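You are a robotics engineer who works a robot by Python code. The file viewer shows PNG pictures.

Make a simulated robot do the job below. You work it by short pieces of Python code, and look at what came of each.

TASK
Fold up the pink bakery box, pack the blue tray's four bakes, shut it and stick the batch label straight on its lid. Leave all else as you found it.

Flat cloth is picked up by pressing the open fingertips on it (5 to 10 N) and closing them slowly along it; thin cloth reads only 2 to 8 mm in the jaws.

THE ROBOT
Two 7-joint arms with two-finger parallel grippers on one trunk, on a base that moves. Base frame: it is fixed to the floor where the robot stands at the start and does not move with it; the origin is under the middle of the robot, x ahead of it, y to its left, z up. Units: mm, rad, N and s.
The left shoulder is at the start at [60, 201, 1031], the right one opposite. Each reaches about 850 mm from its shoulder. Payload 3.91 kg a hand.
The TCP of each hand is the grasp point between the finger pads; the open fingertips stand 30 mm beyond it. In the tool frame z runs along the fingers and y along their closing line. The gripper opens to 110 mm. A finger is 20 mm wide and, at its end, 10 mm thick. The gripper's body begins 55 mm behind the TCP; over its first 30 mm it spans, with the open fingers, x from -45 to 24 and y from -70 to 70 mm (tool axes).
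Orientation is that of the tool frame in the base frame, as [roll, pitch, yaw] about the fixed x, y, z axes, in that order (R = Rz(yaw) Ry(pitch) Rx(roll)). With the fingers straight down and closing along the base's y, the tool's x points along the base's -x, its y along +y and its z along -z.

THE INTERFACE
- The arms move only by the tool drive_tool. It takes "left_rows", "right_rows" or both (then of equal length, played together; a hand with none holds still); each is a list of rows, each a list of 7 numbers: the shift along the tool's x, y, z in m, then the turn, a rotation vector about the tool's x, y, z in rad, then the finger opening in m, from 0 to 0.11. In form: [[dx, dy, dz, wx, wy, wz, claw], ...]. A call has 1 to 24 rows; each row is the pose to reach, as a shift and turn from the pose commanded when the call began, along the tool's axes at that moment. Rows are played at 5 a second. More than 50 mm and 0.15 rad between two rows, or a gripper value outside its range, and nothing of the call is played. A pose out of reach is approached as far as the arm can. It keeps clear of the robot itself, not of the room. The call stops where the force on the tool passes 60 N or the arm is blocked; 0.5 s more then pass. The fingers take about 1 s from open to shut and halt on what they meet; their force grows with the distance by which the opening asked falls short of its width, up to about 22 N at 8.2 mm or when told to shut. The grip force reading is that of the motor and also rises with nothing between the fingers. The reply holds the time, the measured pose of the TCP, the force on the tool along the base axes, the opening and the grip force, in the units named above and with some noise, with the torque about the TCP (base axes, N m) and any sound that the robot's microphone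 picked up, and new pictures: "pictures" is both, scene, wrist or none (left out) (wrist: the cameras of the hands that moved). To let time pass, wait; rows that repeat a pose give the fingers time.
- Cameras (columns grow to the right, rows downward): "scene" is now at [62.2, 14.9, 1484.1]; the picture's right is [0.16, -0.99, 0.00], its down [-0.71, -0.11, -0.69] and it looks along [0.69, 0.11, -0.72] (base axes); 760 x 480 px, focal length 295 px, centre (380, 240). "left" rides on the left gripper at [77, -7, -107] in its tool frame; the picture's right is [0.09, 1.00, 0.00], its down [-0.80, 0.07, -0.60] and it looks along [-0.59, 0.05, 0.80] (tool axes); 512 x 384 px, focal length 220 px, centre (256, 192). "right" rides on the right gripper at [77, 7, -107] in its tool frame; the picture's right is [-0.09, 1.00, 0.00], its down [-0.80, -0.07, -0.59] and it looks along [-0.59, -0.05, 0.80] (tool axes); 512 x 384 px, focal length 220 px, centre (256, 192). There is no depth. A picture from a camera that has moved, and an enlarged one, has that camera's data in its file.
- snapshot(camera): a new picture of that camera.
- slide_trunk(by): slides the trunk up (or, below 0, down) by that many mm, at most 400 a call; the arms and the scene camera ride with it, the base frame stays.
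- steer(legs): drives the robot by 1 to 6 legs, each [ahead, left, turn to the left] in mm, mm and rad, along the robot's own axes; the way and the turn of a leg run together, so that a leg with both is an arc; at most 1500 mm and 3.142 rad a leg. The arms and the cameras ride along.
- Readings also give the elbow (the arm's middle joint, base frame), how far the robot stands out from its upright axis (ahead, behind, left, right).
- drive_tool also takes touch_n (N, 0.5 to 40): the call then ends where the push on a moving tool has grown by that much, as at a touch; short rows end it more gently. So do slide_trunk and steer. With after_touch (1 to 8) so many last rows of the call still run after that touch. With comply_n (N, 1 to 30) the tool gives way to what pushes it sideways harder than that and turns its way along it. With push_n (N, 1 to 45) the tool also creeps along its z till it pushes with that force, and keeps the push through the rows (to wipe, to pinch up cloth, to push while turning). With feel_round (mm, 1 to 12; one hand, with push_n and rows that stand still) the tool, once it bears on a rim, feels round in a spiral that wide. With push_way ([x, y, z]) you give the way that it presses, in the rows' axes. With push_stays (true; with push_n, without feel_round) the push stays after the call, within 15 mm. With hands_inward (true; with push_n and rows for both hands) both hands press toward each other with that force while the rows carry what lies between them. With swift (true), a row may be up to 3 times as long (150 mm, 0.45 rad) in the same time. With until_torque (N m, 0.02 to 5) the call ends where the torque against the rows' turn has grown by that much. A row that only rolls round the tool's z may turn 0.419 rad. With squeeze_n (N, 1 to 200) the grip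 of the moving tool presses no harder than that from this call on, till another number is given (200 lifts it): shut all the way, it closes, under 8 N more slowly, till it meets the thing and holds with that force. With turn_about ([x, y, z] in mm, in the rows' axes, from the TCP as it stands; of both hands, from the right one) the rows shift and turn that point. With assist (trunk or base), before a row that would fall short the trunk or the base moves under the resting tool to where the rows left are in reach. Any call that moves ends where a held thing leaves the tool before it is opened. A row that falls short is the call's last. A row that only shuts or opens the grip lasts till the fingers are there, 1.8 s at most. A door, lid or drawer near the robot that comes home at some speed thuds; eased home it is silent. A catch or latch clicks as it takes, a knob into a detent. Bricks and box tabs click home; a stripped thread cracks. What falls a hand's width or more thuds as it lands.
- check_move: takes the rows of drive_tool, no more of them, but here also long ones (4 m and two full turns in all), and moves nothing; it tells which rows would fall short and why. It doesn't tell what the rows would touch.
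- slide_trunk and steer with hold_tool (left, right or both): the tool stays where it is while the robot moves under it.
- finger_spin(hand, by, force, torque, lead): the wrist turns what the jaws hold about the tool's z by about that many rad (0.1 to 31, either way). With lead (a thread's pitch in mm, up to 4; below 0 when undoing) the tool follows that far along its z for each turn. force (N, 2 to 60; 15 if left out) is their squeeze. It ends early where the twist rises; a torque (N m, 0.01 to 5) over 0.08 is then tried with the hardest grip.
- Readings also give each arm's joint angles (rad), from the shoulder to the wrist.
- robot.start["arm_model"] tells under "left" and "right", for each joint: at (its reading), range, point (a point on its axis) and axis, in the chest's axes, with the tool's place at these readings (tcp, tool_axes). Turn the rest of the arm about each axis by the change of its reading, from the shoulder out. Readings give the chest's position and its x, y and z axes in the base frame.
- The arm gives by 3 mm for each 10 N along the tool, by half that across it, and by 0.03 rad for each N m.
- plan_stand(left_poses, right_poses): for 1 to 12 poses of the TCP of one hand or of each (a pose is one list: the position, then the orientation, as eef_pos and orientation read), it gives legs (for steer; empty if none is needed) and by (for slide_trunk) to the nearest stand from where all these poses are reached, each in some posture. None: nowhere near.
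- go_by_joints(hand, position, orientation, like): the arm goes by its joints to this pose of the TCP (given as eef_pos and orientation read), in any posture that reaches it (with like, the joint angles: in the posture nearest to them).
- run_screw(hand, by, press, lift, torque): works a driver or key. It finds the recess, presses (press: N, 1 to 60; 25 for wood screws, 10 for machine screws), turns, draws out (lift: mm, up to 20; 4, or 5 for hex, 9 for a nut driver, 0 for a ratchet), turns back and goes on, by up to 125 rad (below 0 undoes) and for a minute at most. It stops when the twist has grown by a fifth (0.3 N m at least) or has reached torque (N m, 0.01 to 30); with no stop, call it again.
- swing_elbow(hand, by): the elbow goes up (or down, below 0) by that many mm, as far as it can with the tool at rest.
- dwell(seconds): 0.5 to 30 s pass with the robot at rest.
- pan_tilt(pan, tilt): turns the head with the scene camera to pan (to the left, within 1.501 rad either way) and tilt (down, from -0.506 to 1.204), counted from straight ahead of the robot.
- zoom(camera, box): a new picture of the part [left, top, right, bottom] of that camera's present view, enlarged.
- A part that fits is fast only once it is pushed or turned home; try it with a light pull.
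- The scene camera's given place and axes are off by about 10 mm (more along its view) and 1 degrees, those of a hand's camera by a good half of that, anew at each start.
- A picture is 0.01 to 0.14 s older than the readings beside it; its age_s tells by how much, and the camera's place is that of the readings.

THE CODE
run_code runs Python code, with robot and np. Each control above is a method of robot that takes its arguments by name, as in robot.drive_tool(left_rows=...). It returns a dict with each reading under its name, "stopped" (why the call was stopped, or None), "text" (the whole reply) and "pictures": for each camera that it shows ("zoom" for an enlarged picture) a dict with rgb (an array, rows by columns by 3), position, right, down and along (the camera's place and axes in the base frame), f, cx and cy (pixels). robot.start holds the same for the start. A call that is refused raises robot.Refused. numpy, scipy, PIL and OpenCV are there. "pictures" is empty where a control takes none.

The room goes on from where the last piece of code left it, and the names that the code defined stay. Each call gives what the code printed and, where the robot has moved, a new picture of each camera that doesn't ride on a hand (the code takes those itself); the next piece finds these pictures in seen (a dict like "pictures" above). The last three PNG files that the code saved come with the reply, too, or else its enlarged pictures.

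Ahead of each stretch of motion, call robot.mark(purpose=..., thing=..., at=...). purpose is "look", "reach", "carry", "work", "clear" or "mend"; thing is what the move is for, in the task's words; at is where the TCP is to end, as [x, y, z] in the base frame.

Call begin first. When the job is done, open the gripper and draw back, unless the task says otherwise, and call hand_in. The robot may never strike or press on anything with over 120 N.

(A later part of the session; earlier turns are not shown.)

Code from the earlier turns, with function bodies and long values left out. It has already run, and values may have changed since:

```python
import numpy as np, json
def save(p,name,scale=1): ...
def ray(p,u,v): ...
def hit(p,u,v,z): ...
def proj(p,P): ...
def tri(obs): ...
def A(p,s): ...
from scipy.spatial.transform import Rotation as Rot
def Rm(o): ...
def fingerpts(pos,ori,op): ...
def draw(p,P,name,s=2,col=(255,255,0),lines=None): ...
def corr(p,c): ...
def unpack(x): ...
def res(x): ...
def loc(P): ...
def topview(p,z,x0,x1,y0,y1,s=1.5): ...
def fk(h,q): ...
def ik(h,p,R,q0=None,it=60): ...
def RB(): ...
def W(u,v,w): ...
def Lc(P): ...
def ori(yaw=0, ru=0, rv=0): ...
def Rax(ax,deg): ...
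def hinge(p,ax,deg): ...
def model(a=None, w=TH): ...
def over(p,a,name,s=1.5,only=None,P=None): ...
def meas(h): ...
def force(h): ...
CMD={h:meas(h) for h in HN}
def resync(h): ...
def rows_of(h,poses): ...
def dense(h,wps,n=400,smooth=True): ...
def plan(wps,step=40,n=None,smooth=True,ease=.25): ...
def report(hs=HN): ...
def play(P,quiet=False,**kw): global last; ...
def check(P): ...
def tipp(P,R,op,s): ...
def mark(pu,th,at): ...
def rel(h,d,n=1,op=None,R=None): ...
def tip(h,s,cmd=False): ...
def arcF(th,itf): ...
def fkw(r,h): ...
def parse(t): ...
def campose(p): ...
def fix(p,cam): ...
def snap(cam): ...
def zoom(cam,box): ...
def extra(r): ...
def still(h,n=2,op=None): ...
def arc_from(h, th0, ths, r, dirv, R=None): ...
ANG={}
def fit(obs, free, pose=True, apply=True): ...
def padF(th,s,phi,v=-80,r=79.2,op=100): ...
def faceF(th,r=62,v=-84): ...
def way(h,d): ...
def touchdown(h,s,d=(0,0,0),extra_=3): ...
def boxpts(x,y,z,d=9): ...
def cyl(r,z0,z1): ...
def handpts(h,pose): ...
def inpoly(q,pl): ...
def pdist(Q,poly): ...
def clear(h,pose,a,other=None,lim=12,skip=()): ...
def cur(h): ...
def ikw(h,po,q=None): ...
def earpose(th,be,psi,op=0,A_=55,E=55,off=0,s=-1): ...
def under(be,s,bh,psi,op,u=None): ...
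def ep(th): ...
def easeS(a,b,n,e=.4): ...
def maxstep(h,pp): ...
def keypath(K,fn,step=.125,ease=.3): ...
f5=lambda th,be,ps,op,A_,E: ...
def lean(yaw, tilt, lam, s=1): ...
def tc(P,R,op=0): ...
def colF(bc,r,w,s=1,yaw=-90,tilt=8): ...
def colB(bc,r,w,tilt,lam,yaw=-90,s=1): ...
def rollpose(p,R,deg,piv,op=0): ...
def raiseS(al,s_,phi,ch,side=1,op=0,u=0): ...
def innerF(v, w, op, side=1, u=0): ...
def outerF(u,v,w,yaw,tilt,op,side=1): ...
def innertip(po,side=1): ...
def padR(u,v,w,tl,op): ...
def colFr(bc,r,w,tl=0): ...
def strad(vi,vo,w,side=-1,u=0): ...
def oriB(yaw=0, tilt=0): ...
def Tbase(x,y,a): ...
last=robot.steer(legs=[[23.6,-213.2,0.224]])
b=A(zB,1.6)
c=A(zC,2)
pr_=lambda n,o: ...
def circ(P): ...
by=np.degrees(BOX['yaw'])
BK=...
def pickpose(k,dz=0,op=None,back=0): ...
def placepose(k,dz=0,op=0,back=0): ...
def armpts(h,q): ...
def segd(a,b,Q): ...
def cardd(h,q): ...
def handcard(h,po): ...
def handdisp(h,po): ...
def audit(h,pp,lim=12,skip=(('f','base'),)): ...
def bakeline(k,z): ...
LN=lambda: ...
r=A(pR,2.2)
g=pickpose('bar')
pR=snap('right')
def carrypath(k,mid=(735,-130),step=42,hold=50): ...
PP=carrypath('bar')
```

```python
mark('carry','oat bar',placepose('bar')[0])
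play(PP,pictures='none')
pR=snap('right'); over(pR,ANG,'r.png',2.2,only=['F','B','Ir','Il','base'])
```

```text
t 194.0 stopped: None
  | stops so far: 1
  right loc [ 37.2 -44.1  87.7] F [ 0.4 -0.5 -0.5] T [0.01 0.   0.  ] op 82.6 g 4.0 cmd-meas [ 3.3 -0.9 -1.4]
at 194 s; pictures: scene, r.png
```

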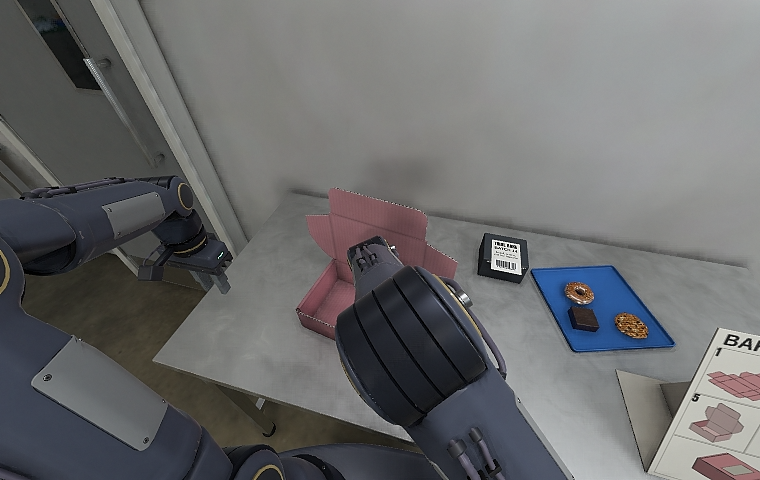

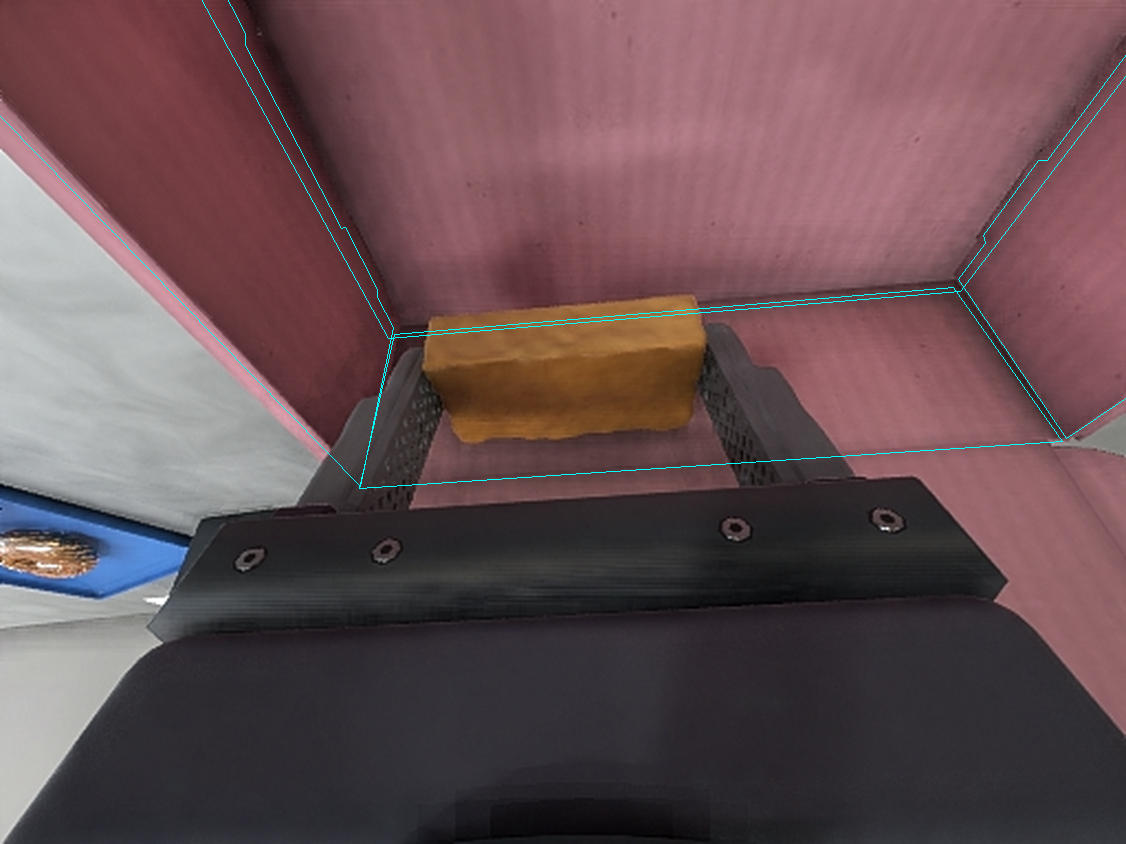

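```python
def setdown(k,zpick):
    resync('right'); pl=placepose(k); t=pl[0].copy(); t[2]=zpick-0.6
    P_=plan({'right':[(t,pl[1],0)]},n=4,ease=.5); P_['right']+=[P_['right'][-1]]
    play(P_,pictures='none'); print('z',meas('right')[0][2]-zpick)
def backpath(k,k2,opn,mid=(735,-130),step=42):
    b=BK[k]; b2=BK[k2]; p0,R0=CMD['right']; u=min(b['pl'][0],15)-b['pl'][0]
    Rm_=oriB((b2['yaw']+b['py'])/2,(b['tilt']+b2['tilt'])/2); o2=b2['op']
    w=[(p0+[0,0,35],R0,opn),(p0+[0,0,80]+RB()@[u*.2,0,0],R0,opn),(p0+[0,0,108]+RB()@[u*.6,-45,0],R0,opn),(p0+[0,0,110]+RB()@[u,-190-b['pl'][1],0],R0,(opn+o2)/2),(np.array([*mid,940.]),Rm_,o2),pickpose(k2,back=80),pickpose(k2,back=42)]
    return plan({'right':w},step=step)
setdown('bar',838.4)
if abs(force('right')[2])<8:
    mark('clear','oat bar',CMD['right'][0]+[0,0,100]); play({'right':still('right',1,96)},pictures='none',quiet=True)
    PP=backpath('bar','bagel',96); audit('right',PP['right'],lim=8); check(PP)
pR=snap('right'); save(pR,'r.png',1.6)
```

```text
t 195.2 stopped: None
  | stops so far: 1
  right loc [ 42.8 -46.2  35.4] F [-0.1  0.1  2.2] T [-0.01  0.02  0.02] op 82.6 g 4.1 cmd-meas [-2.4  1.2  1.8]
z -2.3999999999999773
ik err 0 arm-card 155 hand-card 109 hand-disp 46 step [41.54  0.02]
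21 rows; every row is in reach
at 196 s; pictures: scene, r.png
```

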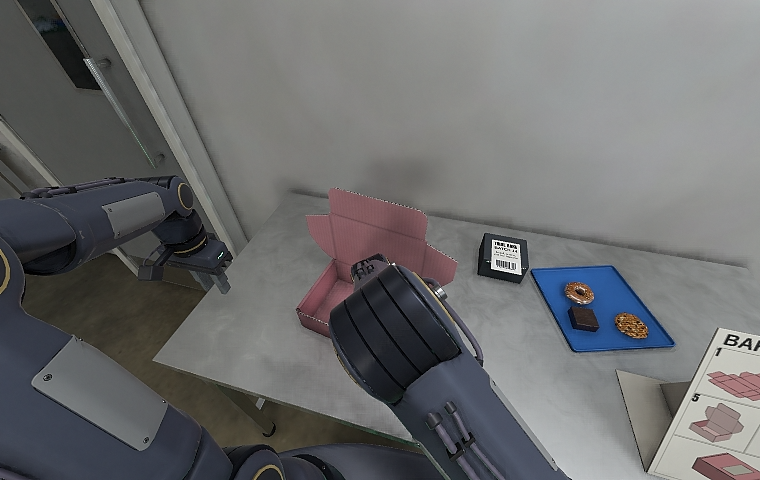

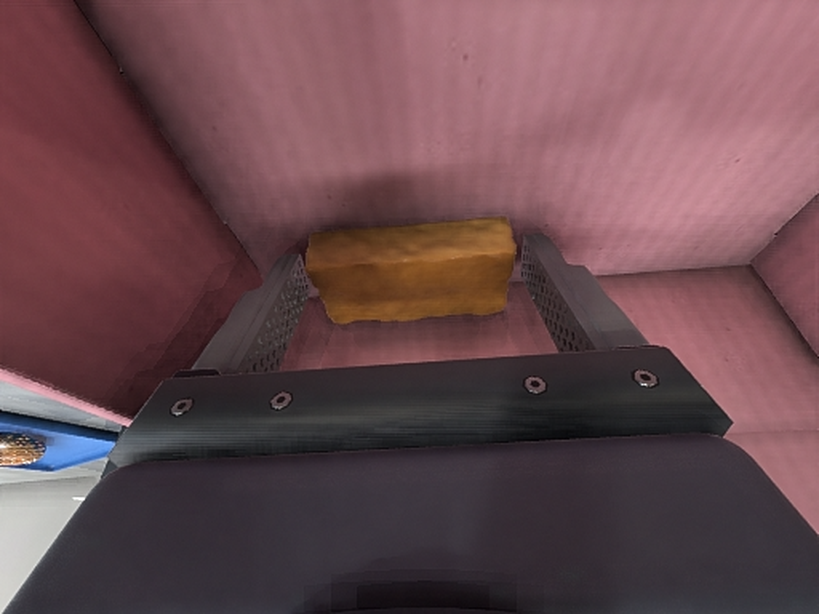

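```python
FL=805.4; BK['bagel']['zt']=809.5; BK['brownie']['zt']=810; BK['cookie']['zt']=807.8
PP=backpath('bar','bagel',96)
mark('reach','bagel',pickpose('bagel')[0]); play(PP,pictures='none')
pR=snap('right'); LN=lambda:[bakeline('brownie',828),bakeline('brownie',FL),bakeline('bagel',819),bakeline('cookie',812)]
draw(pR,None,'r.png',2.2,lines=LN()); print(last['right_elbow'],cardd('right',last['right_joint angles']))
```

```text
t 201.0 stopped: None
  | stops so far: 1
  right loc [ 279.2 -506.9   79.6] F [ 0.6 -0.1  0. ] T [0.   0.   0.02] op 88.6 g 0.2 cmd-meas [-1.   2.4 -0.3]
[565.4, -155.8, 1227.4] 153
at 201 s; pictures: scene, r.png
```

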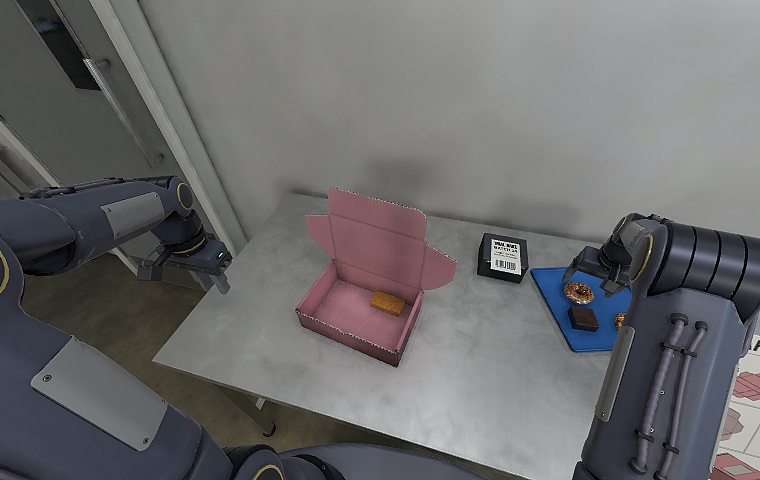

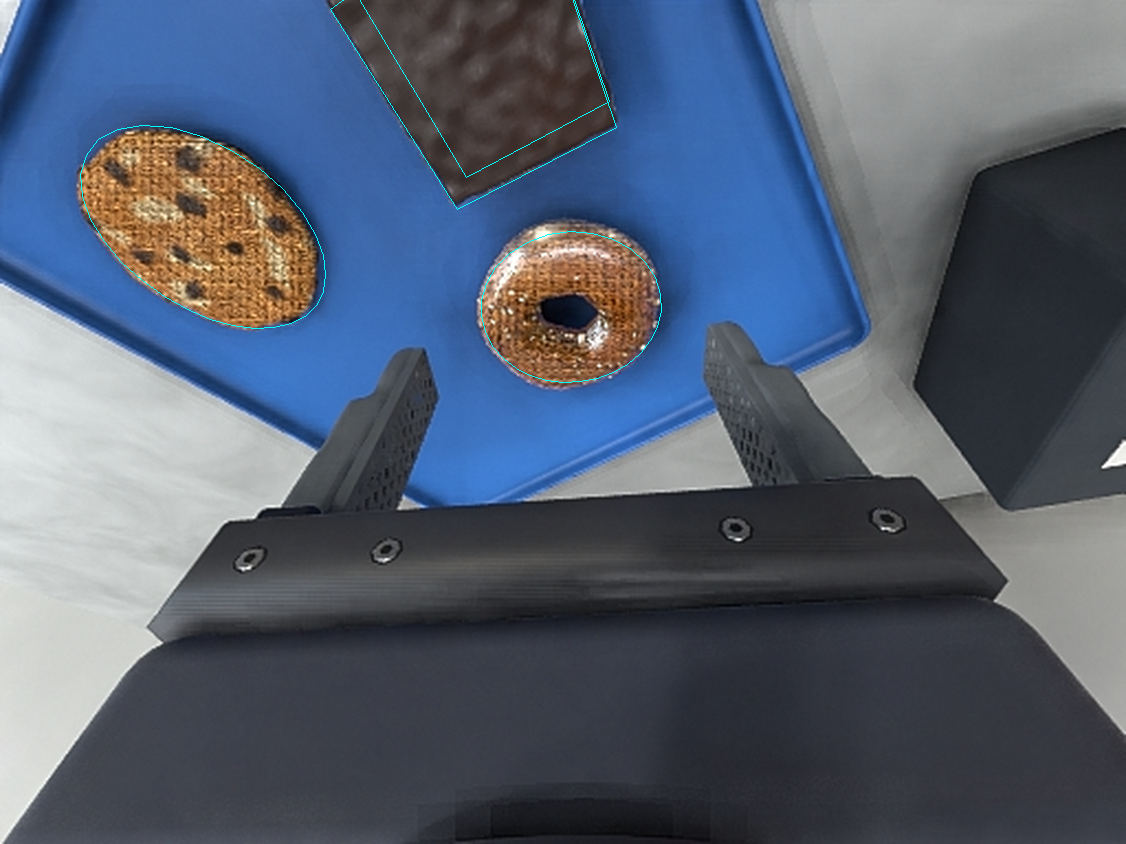

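```python
def pick(k):
    resync('right'); g=pickpose(k); P_=plan({'right':[g]},n=4); P_['right']+=[(g[0],g[1],0)]
    play(P_,pictures='none',squeeze_n=6); return meas('right')[0][2]
def setdown(k,zpick):
    resync('right'); pl=placepose(k); t=pl[0].copy(); t[2]=zpick-1.2
    P_=plan({'right':[(t,pl[1],0)]},n=4,ease=.5); play(P_,pictures='none'); print('z',meas('right')[0][2]-zpick)
BK['bagel']['c']=(873,-277)
zp=pick('bagel')
if 60<last['right_opening']<74:
    PP=carrypath('bagel',hold=35); audit('right',PP['right']); print([Lc(q[0]+q[1][:,2]*30).round(0).tolist() for q in PP['right']])
pR=snap('right'); save(pR,'r.png',1.6)
```

```text
t 204.1 stopped: None
  | stops so far: 1
  right loc [ 286.  -504.2   37.4] F [ 0.4 -0.6  0.9] T [-0.02  0.01  0.01] op 67.4 g 3.6 cmd-meas [-0.  -1.2  0.8]
ik err 0 arm-card 152 hand-card 124 hand-disp 73 step [40.71  0.01]
[[290.0, -505.0, 33.0], [284.0, -500.0, 57.0], [271.0, -489.0, 77.0], [253.0, -475.0, 92.0], [230.0, -458.0, 100.0], [205.0, -440.0, 107.0], [178.0, -421.0, 112.0], [151.0, -398.0, 115.0], [125.0, -370.0, 115.0], [100.0, -340.0, 115.0], [75.0, -309.0, 115.0], [52.0, -275.0, 115.0], [32.0, -239.0, 115.0], [19.0, -201.0, 115.0], [14.0, -163.0, 115.0], [13.0, -125.0, 114.0], [14.0, -89.0, 114.0], [17.0, -56.0, 114.0], [21.0, -24.0, 113.0], [26.0, 5.0, 113.0], [31.0, 32.0, 110.0], [37.0, 47.0, 90.0], [40.0, 53.0, 66.0], [40.0, 53.0, 42.0]]
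at 204 s; pictures: scene, r.png
```

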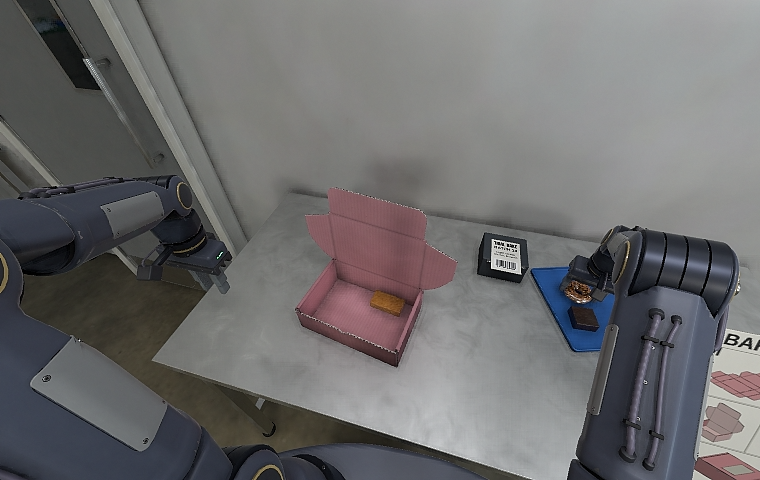

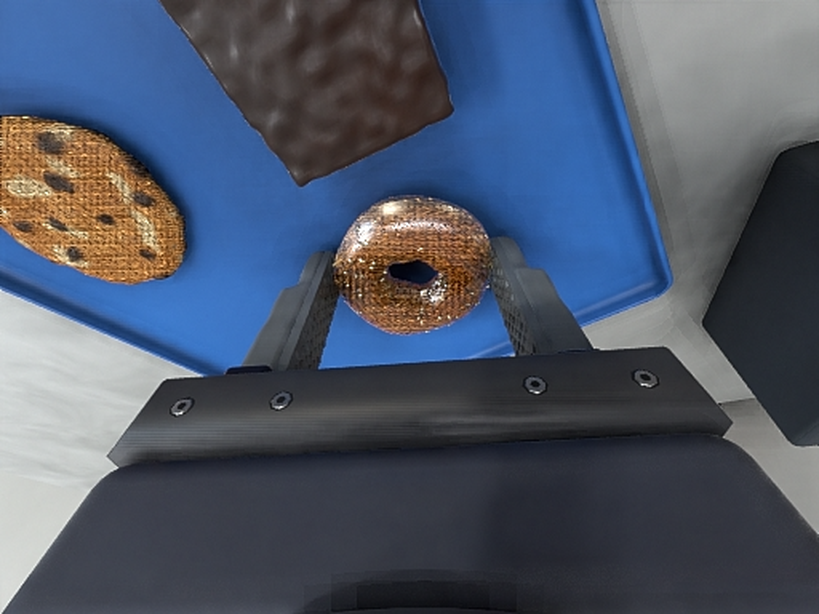

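```python
mark('carry','bagel',placepose('bagel')[0])
play(PP,pictures='none')
if not last['stopped'] and last['right_opening']>60:
    setdown('bagel',zp)
    if abs(force('right')[2])<8:
        mark('clear','bagel',CMD['right'][0]+[0,0,100]); play({'right':still('right',1,82)},pictures='none',quiet=True)
pR=snap('right'); save(pR,'r.png',1.6)
qb=np.array([0.01,0.87,-0.68,1.09,0.26,0.95,-0.28])
for yw,tl in ((-45,14),(-60,14),(-75,14),(-90,14),(-60,10),(-75,10),(-30,14),(-12,18)):
    BK['cookie'].update(yaw=yw,tilt=tl); q=ikw('right',pickpose('cookie'),qb)[0]; print(yw,tl,cardd('right',q),handcard('right',pickpose('cookie')),handcard('right',pickpose('cookie',back=60)),armpts('right',q)[3].round(0))
```

```text
t 209.9 stopped: None
  | stops so far: 1
  right loc [35.7 53.3 70.6] F [-0.  -0.4 -0.4] T [0.01 0.02 0.02] op 66.0 g 4.1 cmd-meas [-2.3 -0.3  0.4]
t 211.0 stopped: None
  | stops so far: 1
  right loc [32.6 54.7 35.3] F [-0.4 -1.4  2.2] T [-0.04 -0.01  0.01] op 66.1 g 5.2 cmd-meas [ 0.9 -1.7  0.9]
z -2.1000000000000227
-45 14 82 66 66 [ 577. -173. 1214.]
-60 14 96 79 79 [ 588. -154. 1203.]
-75 14 109 94 94 [ 599. -139. 1189.]
-90 14 119 110 110 [ 608. -130. 1173.]
-60 10 94 89 89 [ 589. -165. 1197.]
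-75 10 103 99 99 [ 598. -154. 1186.]
-30 14 71 56 47 [ 566. -194. 1220.]
-12 18 51 30 29 [ 545. -223. 1230.]
at 212 s; pictures: scene, r.png
```

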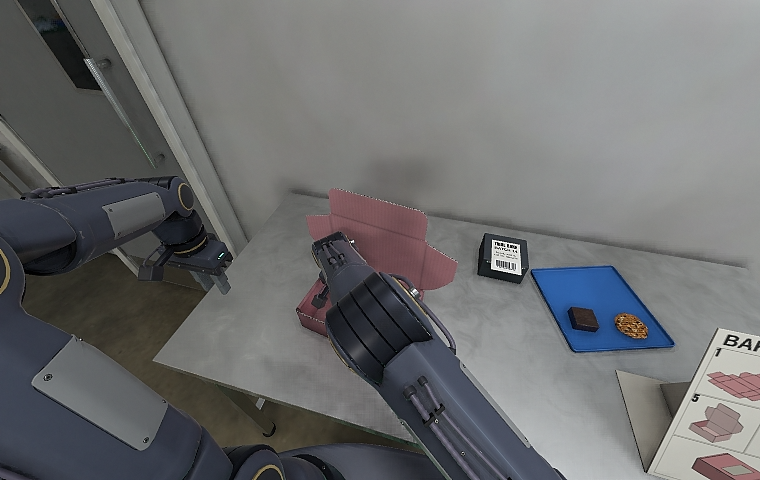

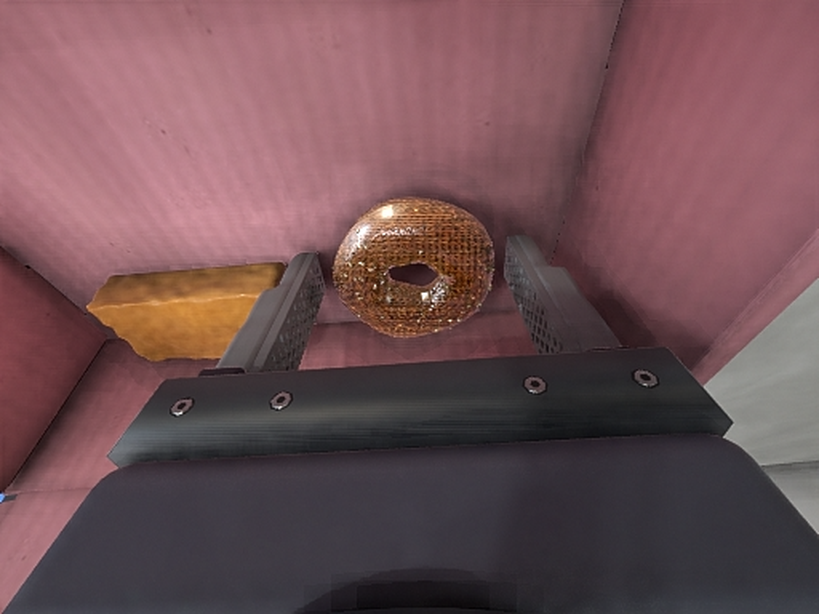

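```python
BK['cookie'].update(yaw=-118,tilt=10,op=86,c=(805,-383),pl=(-22,-48))
PP=backpath('bagel','cookie',82,mid=(735,-150)); audit('right',PP['right'],lim=8); check(PP)
q=ikw('right',pickpose('cookie'),qb)[0]; print(cardd('right',q),q.round(2))
print([Lc(q[0]+q[1][:,2]*30).round(0).tolist() for q in PP['right']])
```

```text
ik err 0 arm-card 131 hand-card 99 hand-disp 63 step [37.78  0.14]
29 rows; every row is in reach
117 [ 0.1   1.16 -1.12  0.94  0.57  1.17  1.35]
[[40.0, 53.0, 31.0], [39.0, 53.0, 56.0], [36.0, 53.0, 82.0], [31.0, 40.0, 103.0], [27.0, 15.0, 114.0], [23.0, -14.0, 115.0], [19.0, -45.0, 116.0], [16.0, -78.0, 116.0], [14.0, -112.0, 117.0], [13.0, -149.0, 117.0], [16.0, -186.0, 117.0], [24.0, -221.0, 117.0], [38.0, -253.0, 116.0], [55.0, -285.0, 115.0], [75.0, -315.0, 114.0], [96.0, -344.0, 113.0], [116.0, -373.0, 112.0], [134.0, -401.0, 110.0], [150.0, -430.0, 109.0], [167.0, -461.0, 108.0], [184.0, -491.0, 106.0], [200.0, -519.0, 104.0], [214.0, -545.0, 102.0], [226.0, -566.0, 99.0], [235.0, -584.0, 96.0], [241.0, -598.0, 92.0], [244.0, -607.0, 88.0], [244.0, -613.0, 73.0], [242.0, -616.0, 49.0]]
at 212 s; pictures: scene
```

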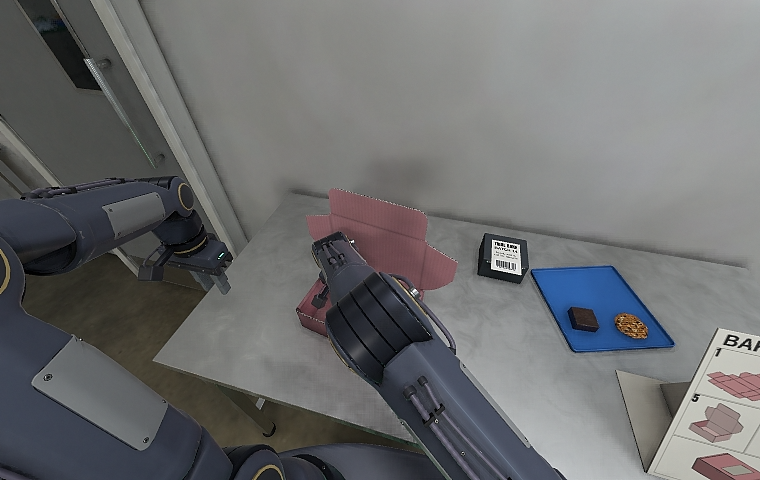

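```python
def reyaw(pp,y0,t0,y1,t1,i0,i1):
    out=[]
    for i,(p_,R_,o_) in enumerate(pp):
        x=np.clip((i+1-i0)/(i1-i0),0,1); s=x-0.25*np.sin(2*np.pi*x)/(2*np.pi)
        out.append((p_,oriB(y0+(y1-y0)*s,t0+(t1-t0)*s),o_))
    return out
p0,R0=CMD['right']; k2='cookie'
w=[(p0+[0,0,35],R0,82),(p0+[0,0,80]+RB()@[-6,0,0],R0,82),(p0+[0,0,108]+RB()@[-20,-45,0],R0,82),(p0+[0,0,110]+RB()@[-28,-240,0],R0,84),(np.array([735,-150,940.]),R0,86),(pickpose(k2,back=80)[0]+[0,12,0],R0,86),(pickpose(k2,back=42)[0],R0,86)]
PP={'right':reyaw(plan({'right':w},n=24)['right'],by,12,-118,10,5,23)}
audit('right',PP['right'],lim=10); check(PP)
ms=maxstep('right',PP['right'])
if ms[0]<50 and ms[1]<.15:
    mark('reach','cookie',pickpose('cookie')[0]); play(PP,pictures='none')
    pR=snap('right'); draw(pR,None,'r.png',2.2,lines=LN()[:2]+LN()[3:]); print(last['right_elbow'],cardd('right',last['right_joint angles']))
```

```text
ik err 0 arm-card 131 hand-card 110 hand-disp 64 step [44.28  0.13]
24 rows; every row is in reach
t 217.2 stopped: None
  | stops so far: 1
  right loc [ 246.1 -609.    76. ] F [-0.  -1.2  0.7] T [ 0.   -0.01  0.03] op 86.6 g 0.0 cmd-meas [-2.1 -1.9  2.1]
[603.3, -138.2, 1175.8] 131
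at 217 s; pictures: scene, r.png
```

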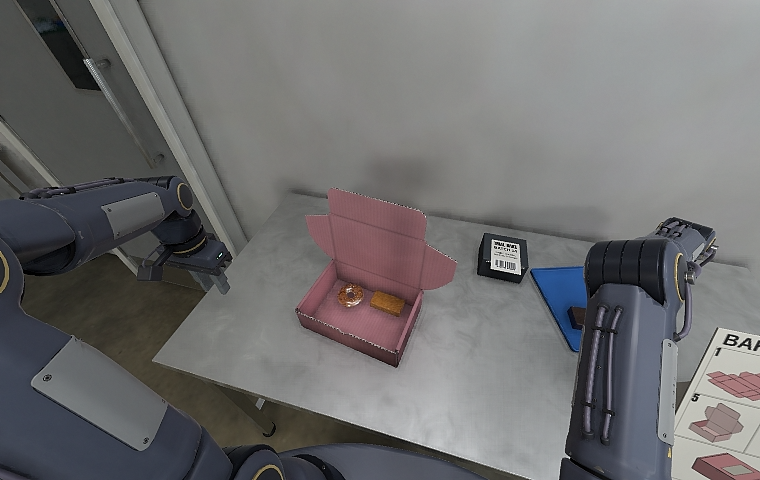

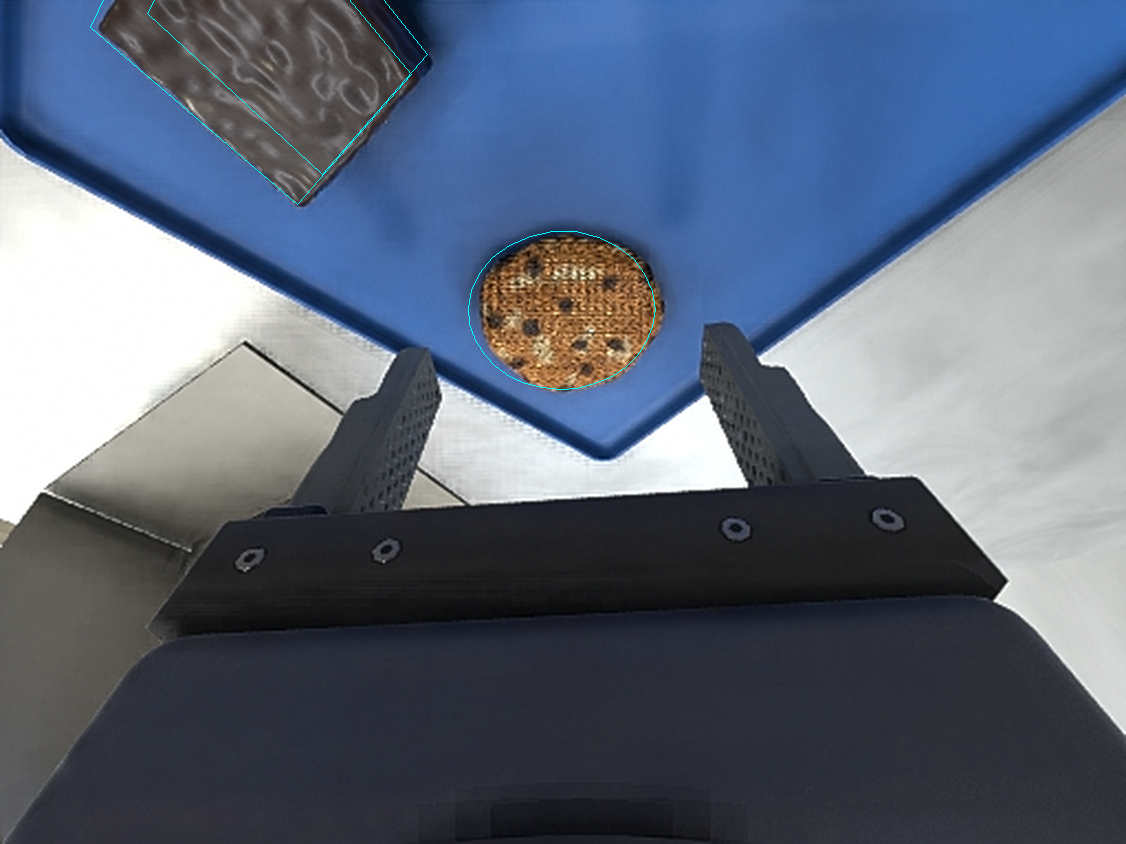

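```python
BK['cookie'].update(c=(807.8,-384.8),zt=808.0)
resync('right'); g=pickpose('cookie'); play(plan({'right':[g]},n=4,ease=.5),pictures='none')
m_,R_=meas('right'); print('tip',(m_+R_[:,2]*30).round(1), m_-g[0])
dz=g[0][2]-m_[2]
if force('right')[2]>2: dz=1.0+force('right')[2]*.3
pz=CMD['right'][0]+[0,0,dz if abs(dz)>.8 else 0]
play({'right':[(pz,g[1],86),(pz,g[1],0)] if abs(dz)>.8 else [(pz,g[1],0)]},pictures='none',squeeze_n=6); zp=meas('right')[0][2]
pR=snap('right'); save(pR,'r.png',1.6)
```

```text
t 219.1 stopped: None
  | stops so far: 1
  right loc [ 242.9 -618.6   38.4] F [ 0.5 -1.4  0. ] T [-0.02  0.01  0.03] op 86.6 g 0.1 cmd-meas [ 1.8 -0.6 -1.5]
tip [ 805.3 -385.   809.5] [-1.694  0.927  1.456]
t 220.8 stopped: None
  | stops so far: 1
  right loc [ 242.9 -617.9   36.9] F [ 0.5  0.2 -0.2] T [ 0.02 -0.01 -0.01] op 71.8 g 5.7 cmd-meas [ 1.8 -1.3 -1.4]
at 221 s; pictures: scene, r.png
```

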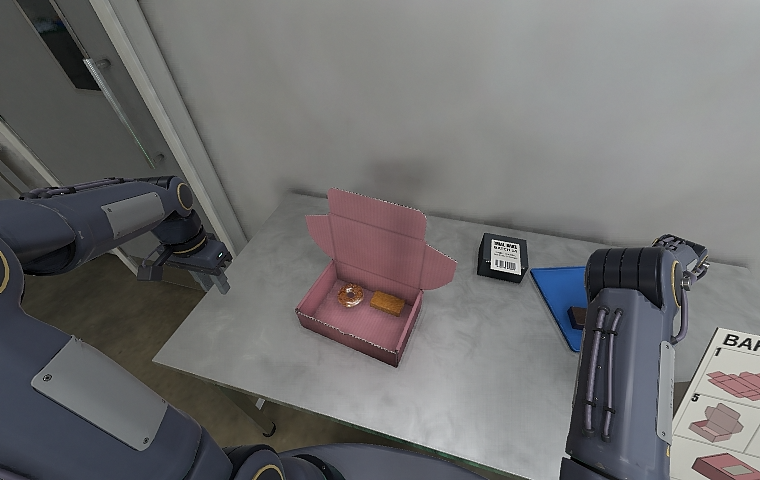

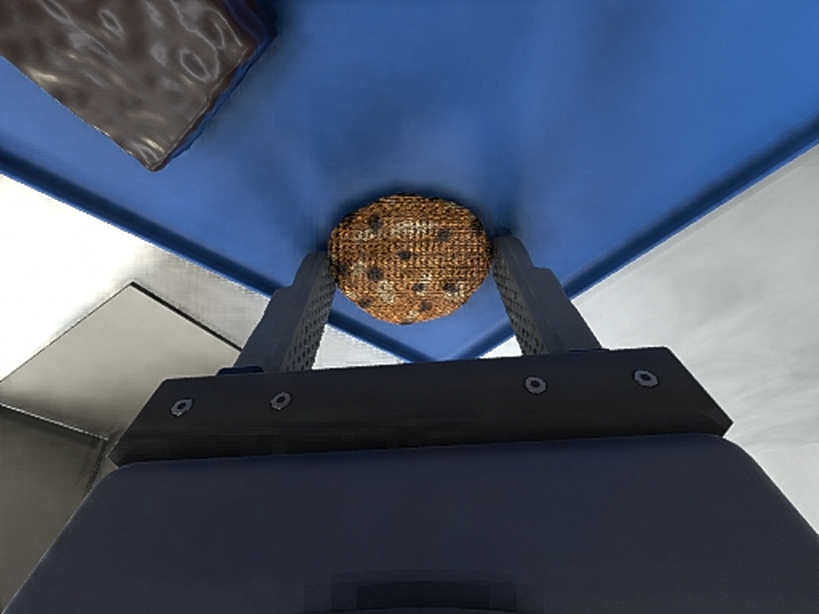

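```python
mark('carry','cookie',placepose('cookie')[0])
p0,R0=CMD['right']
play(plan({'right':[(p0+[0,4,36],R0,0)]},n=3),pictures='none')
pR=snap('right'); save(pR,'r.png',1.6)
p0=CMD['right'][0]; hi_=placepose('cookie',105)[0]
w=[(p0+[-8,30,38],R0,0),(np.array([725,-150,940.]),R0,0),(hi_+RB()@[8,-140,3],R0,0),(hi_+RB()@[0,-25,0],R0,0),(placepose('cookie',65)[0],R0,0),(placepose('cookie',35)[0],R0,0)]
PP={'right':reyaw(plan({'right':w},n=24)['right'],-118,10,by,10,1,18)}
audit('right',PP['right'],lim=10); print([Lc(q[0]+q[1][:,2]*30).round(0).tolist() for q in PP['right']])
```

```text
t 221.8 stopped: None
  | stops so far: 1
  right loc [ 240.7 -615.5   73.9] F [ 1.1  0.7 -0.3] T [ 0.01  0.01 -0.02] op 71.8 g 5.0 cmd-meas [ 3.4  0.2 -2.4]
ik err 0 arm-card 137 hand-card 96 hand-disp 111 step [37.47  0.14]
[[238.0, -609.0, 61.0], [232.0, -595.0, 78.0], [222.0, -575.0, 86.0], [211.0, -553.0, 92.0], [198.0, -530.0, 97.0], [184.0, -505.0, 102.0], [168.0, -479.0, 105.0], [152.0, -451.0, 108.0], [134.0, -421.0, 109.0], [115.0, -391.0, 110.0], [93.0, -361.0, 111.0], [70.0, -331.0, 112.0], [46.0, -302.0, 112.0], [24.0, -272.0, 113.0], [5.0, -241.0, 113.0], [-8.0, -209.0, 113.0], [-14.0, -176.0, 113.0], [-17.0, -145.0, 113.0], [-19.0, -116.0, 112.0], [-20.0, -89.0, 111.0], [-21.0, -65.0, 106.0], [-21.0, -52.0, 85.0], [-21.0, -48.0, 63.0], [-21.0, -48.0, 40.0]]
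at 222 s; pictures: scene, r.png
```

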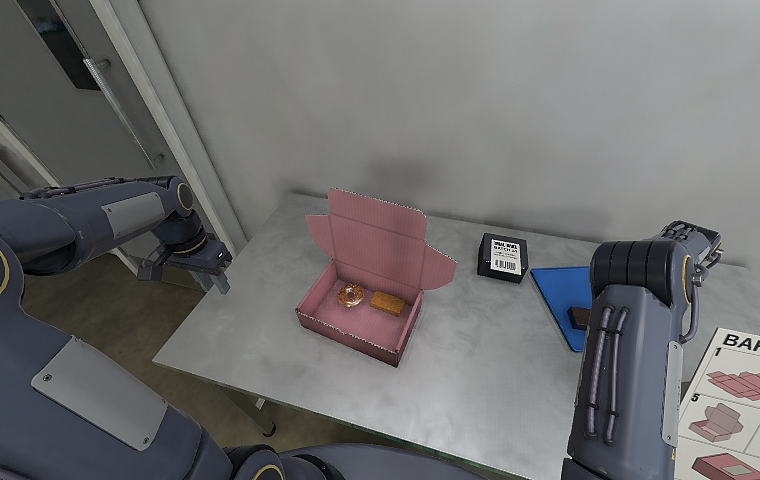

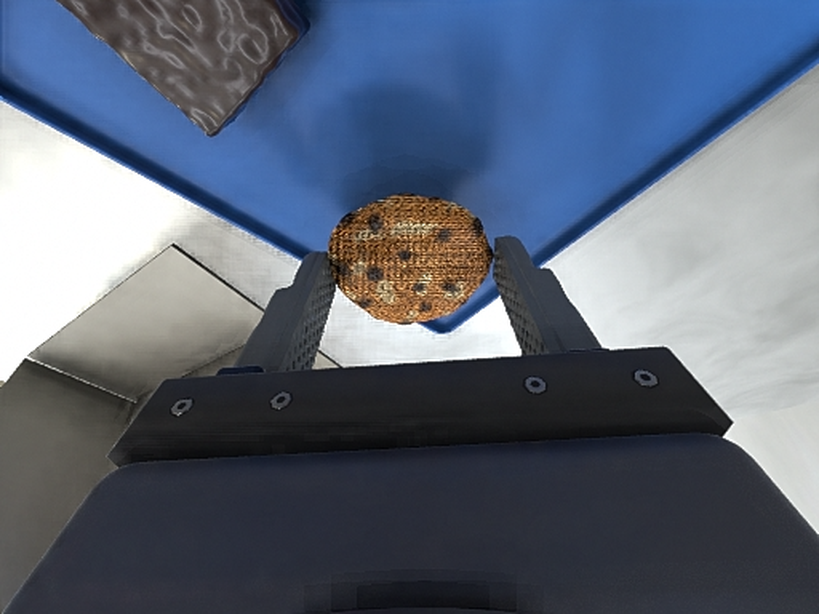

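```python
play(PP,pictures='none')
if not last['stopped'] and last['right_opening']>65:
    setdown('cookie',zp)
    if abs(force('right')[2])<8:
        mark('clear','cookie',CMD['right'][0]+[0,0,100]); play({'right':still('right',1,86)},pictures='none',quiet=True)
pR=snap('right'); save(pR,'r.png',1.6)
BK['brownie'].update(c=(793,-271.5),yaw=4.5,tilt=3,op=68)
PP=backpath('cookie','brownie',86,mid=(730,-110)); audit('right',PP['right'],lim=8); check(PP)
q=ikw('right',pickpose('brownie'),qb)[0]; print(cardd('right',q),handcard('right',pickpose('brownie')),q.round(2))
print([Lc(q[0]+q[1][:,2]*30).round(0).tolist() for q in PP['right']])
```

```text
t 226.9 stopped: None
  | stops so far: 1
  right loc [-26.2 -45.8  75.1] F [-0.1  0.2 -0.1] T [-0.01 -0.01  0.  ] op 71.8 g 4.8 cmd-meas [ 0.4 -2.2 -5.4]
t 228.1 stopped: None
  | stops so far: 1
  right loc [-26.4 -49.3  35. ] F [ 1.2 -0.7  0.9] T [ 0.03 -0.02  0.01] op 71.8 g 5.2 cmd-meas [0.6 1.3 0.7]
z -1.8999999999999773
ik err 0 arm-card 133 hand-card 49 hand-disp 80 step [40.37  0.02]
21 rows; every row is in reach
122 81 [ 0.06  0.85 -0.62  1.33  0.21  0.86 -0.57]
[[-21.0, -48.0, 31.0], [-21.0, -48.0, 56.0], [-21.0, -48.0, 82.0], [-21.0, -63.0, 104.0], [-21.0, -92.0, 114.0], [-22.0, -125.0, 115.0], [-23.0, -160.0, 116.0], [-19.0, -197.0, 116.0], [-3.0, -232.0, 116.0], [23.0, -262.0, 115.0], [52.0, -289.0, 114.0], [82.0, -315.0, 112.0], [110.0, -343.0, 111.0], [131.0, -373.0, 109.0], [149.0, -403.0, 108.0], [164.0, -432.0, 106.0], [178.0, -459.0, 104.0], [190.0, -484.0, 101.0], [202.0, -507.0, 95.0], [208.0, -514.0, 76.0], [209.0, -514.0, 51.0]]
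at 229 s; pictures: scene, r.png
```

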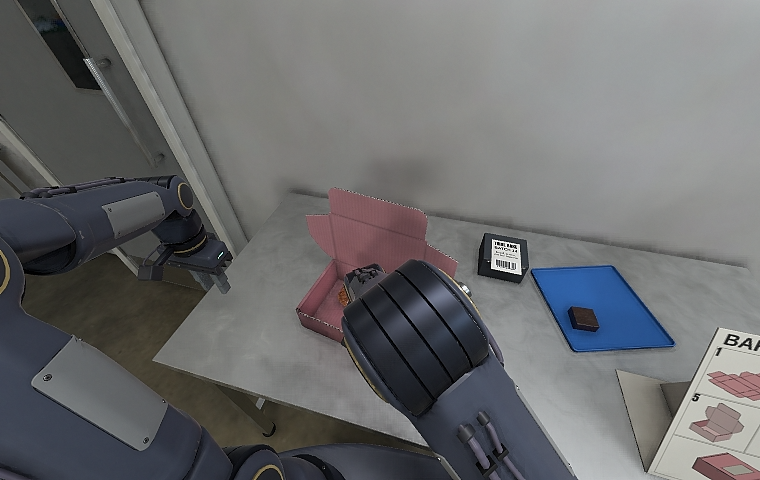

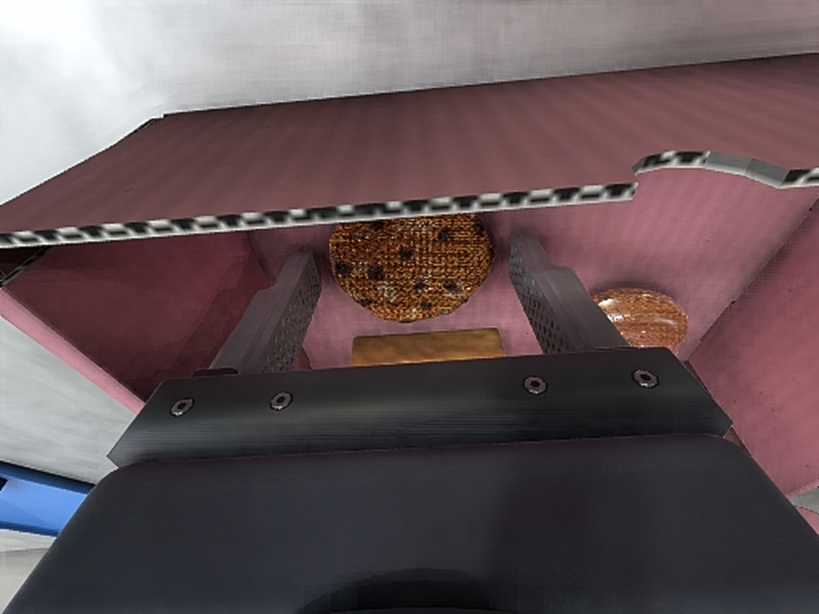

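```python
mark('reach','brownie',pickpose('brownie')[0]); play(PP,pictures='none')
pR=snap('right'); draw(pR,None,'r.png',2.2,lines=LN()[:2]); print(last['right_elbow'],cardd('right',last['right_joint angles']))
```

```text
t 234.6 stopped: None
  | stops so far: 1
  right loc [ 210.4 -515.2   83.1] F [-0.2 -0.2 -0.9] T [ 0.01  0.   -0.01] op 67.7 g 0.0 cmd-meas [-3.   1.1 -1.8]
[543.0, -168.2, 1258.0] 132
at 235 s; pictures: scene, r.png
```

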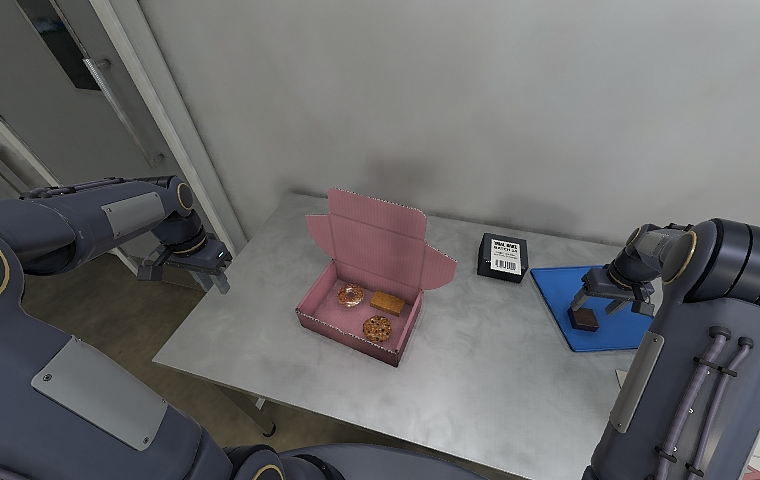

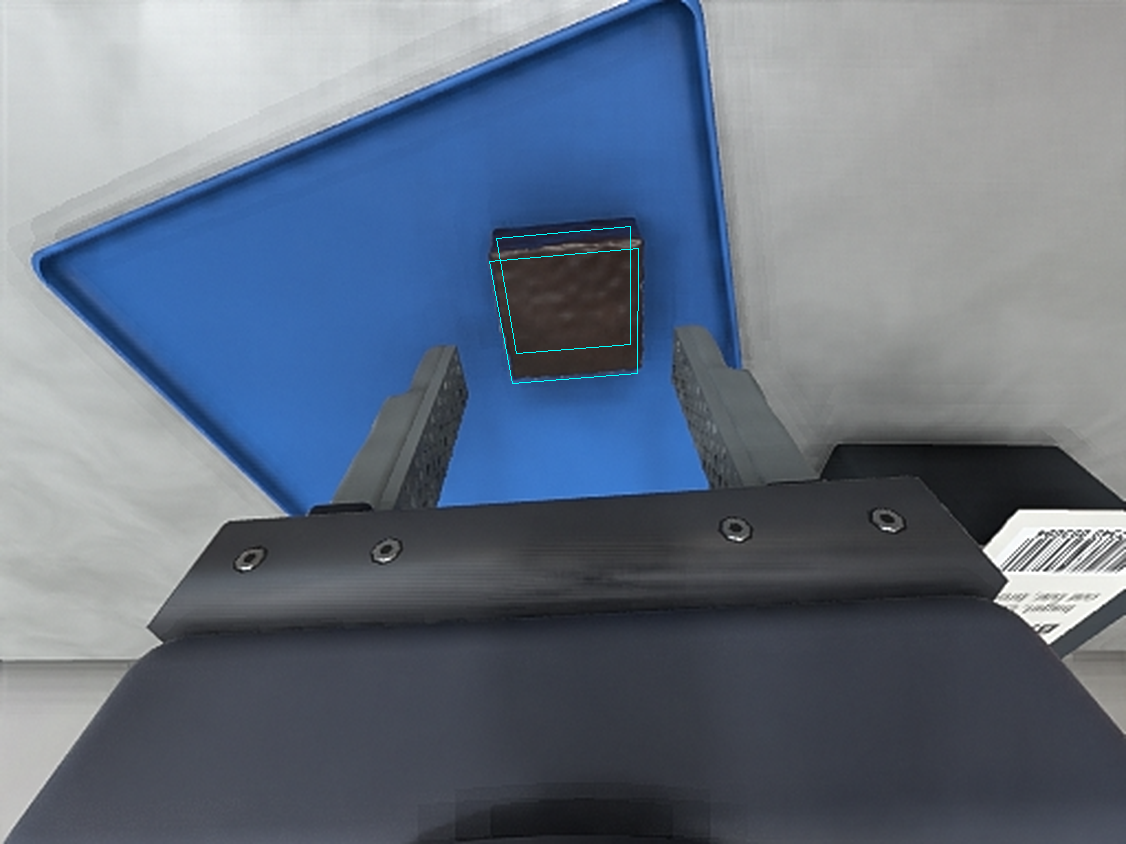

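```python
zBox=zoom('scene',(280,175,480,375)); zLab1=zoom('scene',(465,225,545,290)); zLabR=zoom('right',(360,180,512,320))
save(zBox,'zbox.png',1.5); save(zLab1,'zl.png',1.3)
BK['brownie'].update(c=(791,-271),pl=(-31,52))
zp=pick('brownie')
if 44<last['right_opening']<56:
    PP=carrypath('brownie',mid=(715,-90),hold=40,step=44); audit('right',PP['right']); print(len(PP['right']))
    mark('carry','brownie',placepose('brownie')[0]); play(PP,pictures='none')
pR=snap('right'); save(pR,'r.png',1.6)
```

```text
t 237.6 stopped: None
  | stops so far: 1
  right loc [ 207.1 -512.2   37.8] F [-0.2  0.5  0. ] T [0.01 0.01 0.  ] op 50.7 g 3.6 cmd-meas [ 0.4 -1.2  1.6]
ik err 0 arm-card 128 hand-card 60 hand-disp 92 step [42.8   0.03]
22
t 242.9 stopped: None
  | stops so far: 1
  right loc [-31.5  53.8  73.6] F [0.5 0.4 0.1] T [-0.01 -0.   -0.01] op 46.2 g 3.4 cmd-meas [-0.6 -1.8  3.6]
at 243 s; pictures: scene, zbox.png, zl.png, r.png
```

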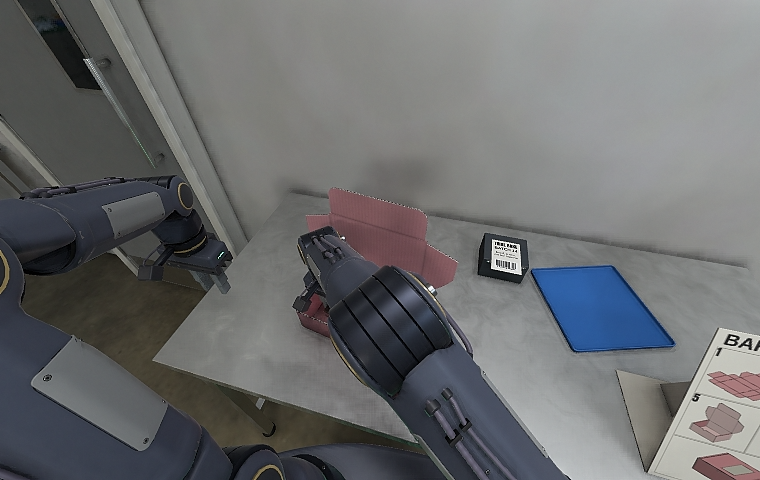

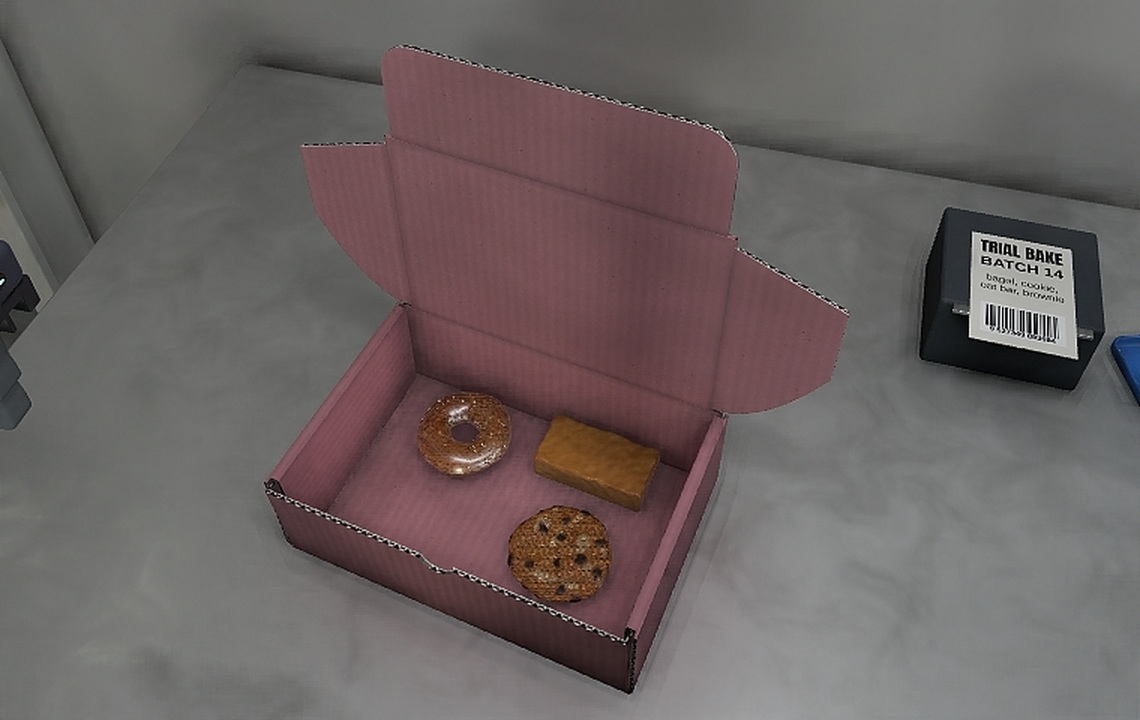

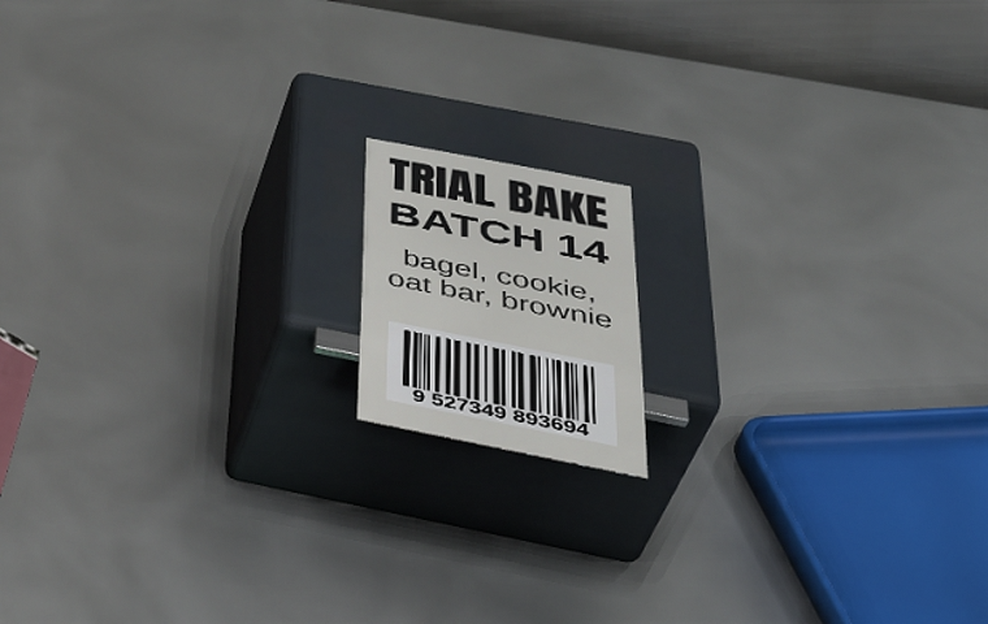

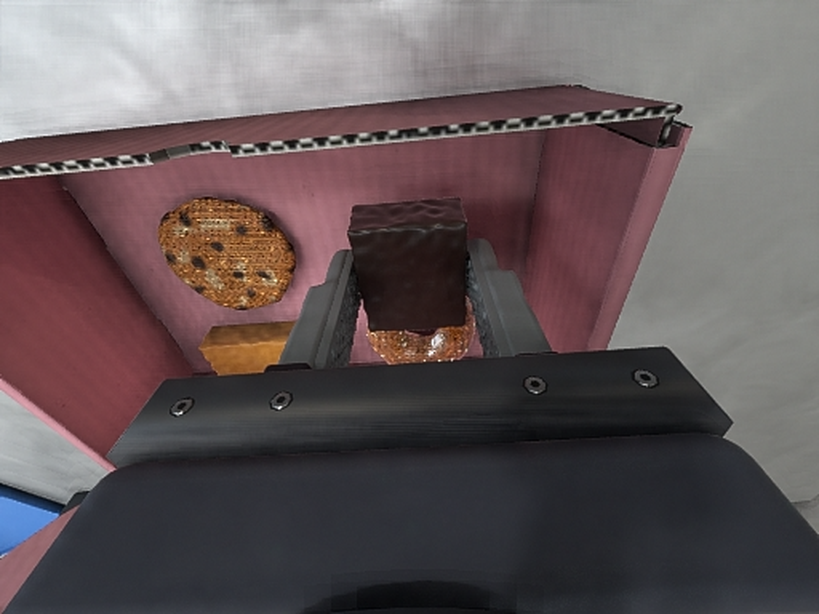

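```python
setdown('brownie',zp)
if abs(force('right')[2])<8:
    mark('clear','brownie',CMD['right'][0]+[0,0,100]); play({'right':still('right',1,66)},pictures='none',quiet=True)
pR=snap('right'); save(pR,'r.png',1.6)
a_=A(zBox,1.5)
fit([(*a_(302,145),'Wl',4),(*a_(849,314),'Wr',4),(*a_(385,136),'L',2),(*a_(738,239),'L',1),(*a_(266,482),'Sl',1),(*a_(289,541),'Sl',0),(*a_(632,692),'Sr',0),(*a_(440,569),'F',3),(*a_(727,418),'Sr',2)],['F','L'],apply=False)
over(zBox,ANG,'zbox.png',1.5,only=['F','B','L','T','Wl','Wr','Sl','Sr'])
```

```text
t 244.0 stopped: None
  | stops so far: 1
  right loc [-33.3  51.4  38.3] F [-1.7 -0.2  1.8] T [-0.06  0.01  0.01] op 46.2 g 4.3 cmd-meas [ 1.1  0.6 -1.7]
z 0.5
shift [-1.7  0.4 -0.4] {'F': 86.9, 'L': 0.0} res [0.3 1.  0.6 0.4 0.7 2.4 2.2 0.7 3.4]
at 245 s; pictures: scene, r.png, zbox.png
```

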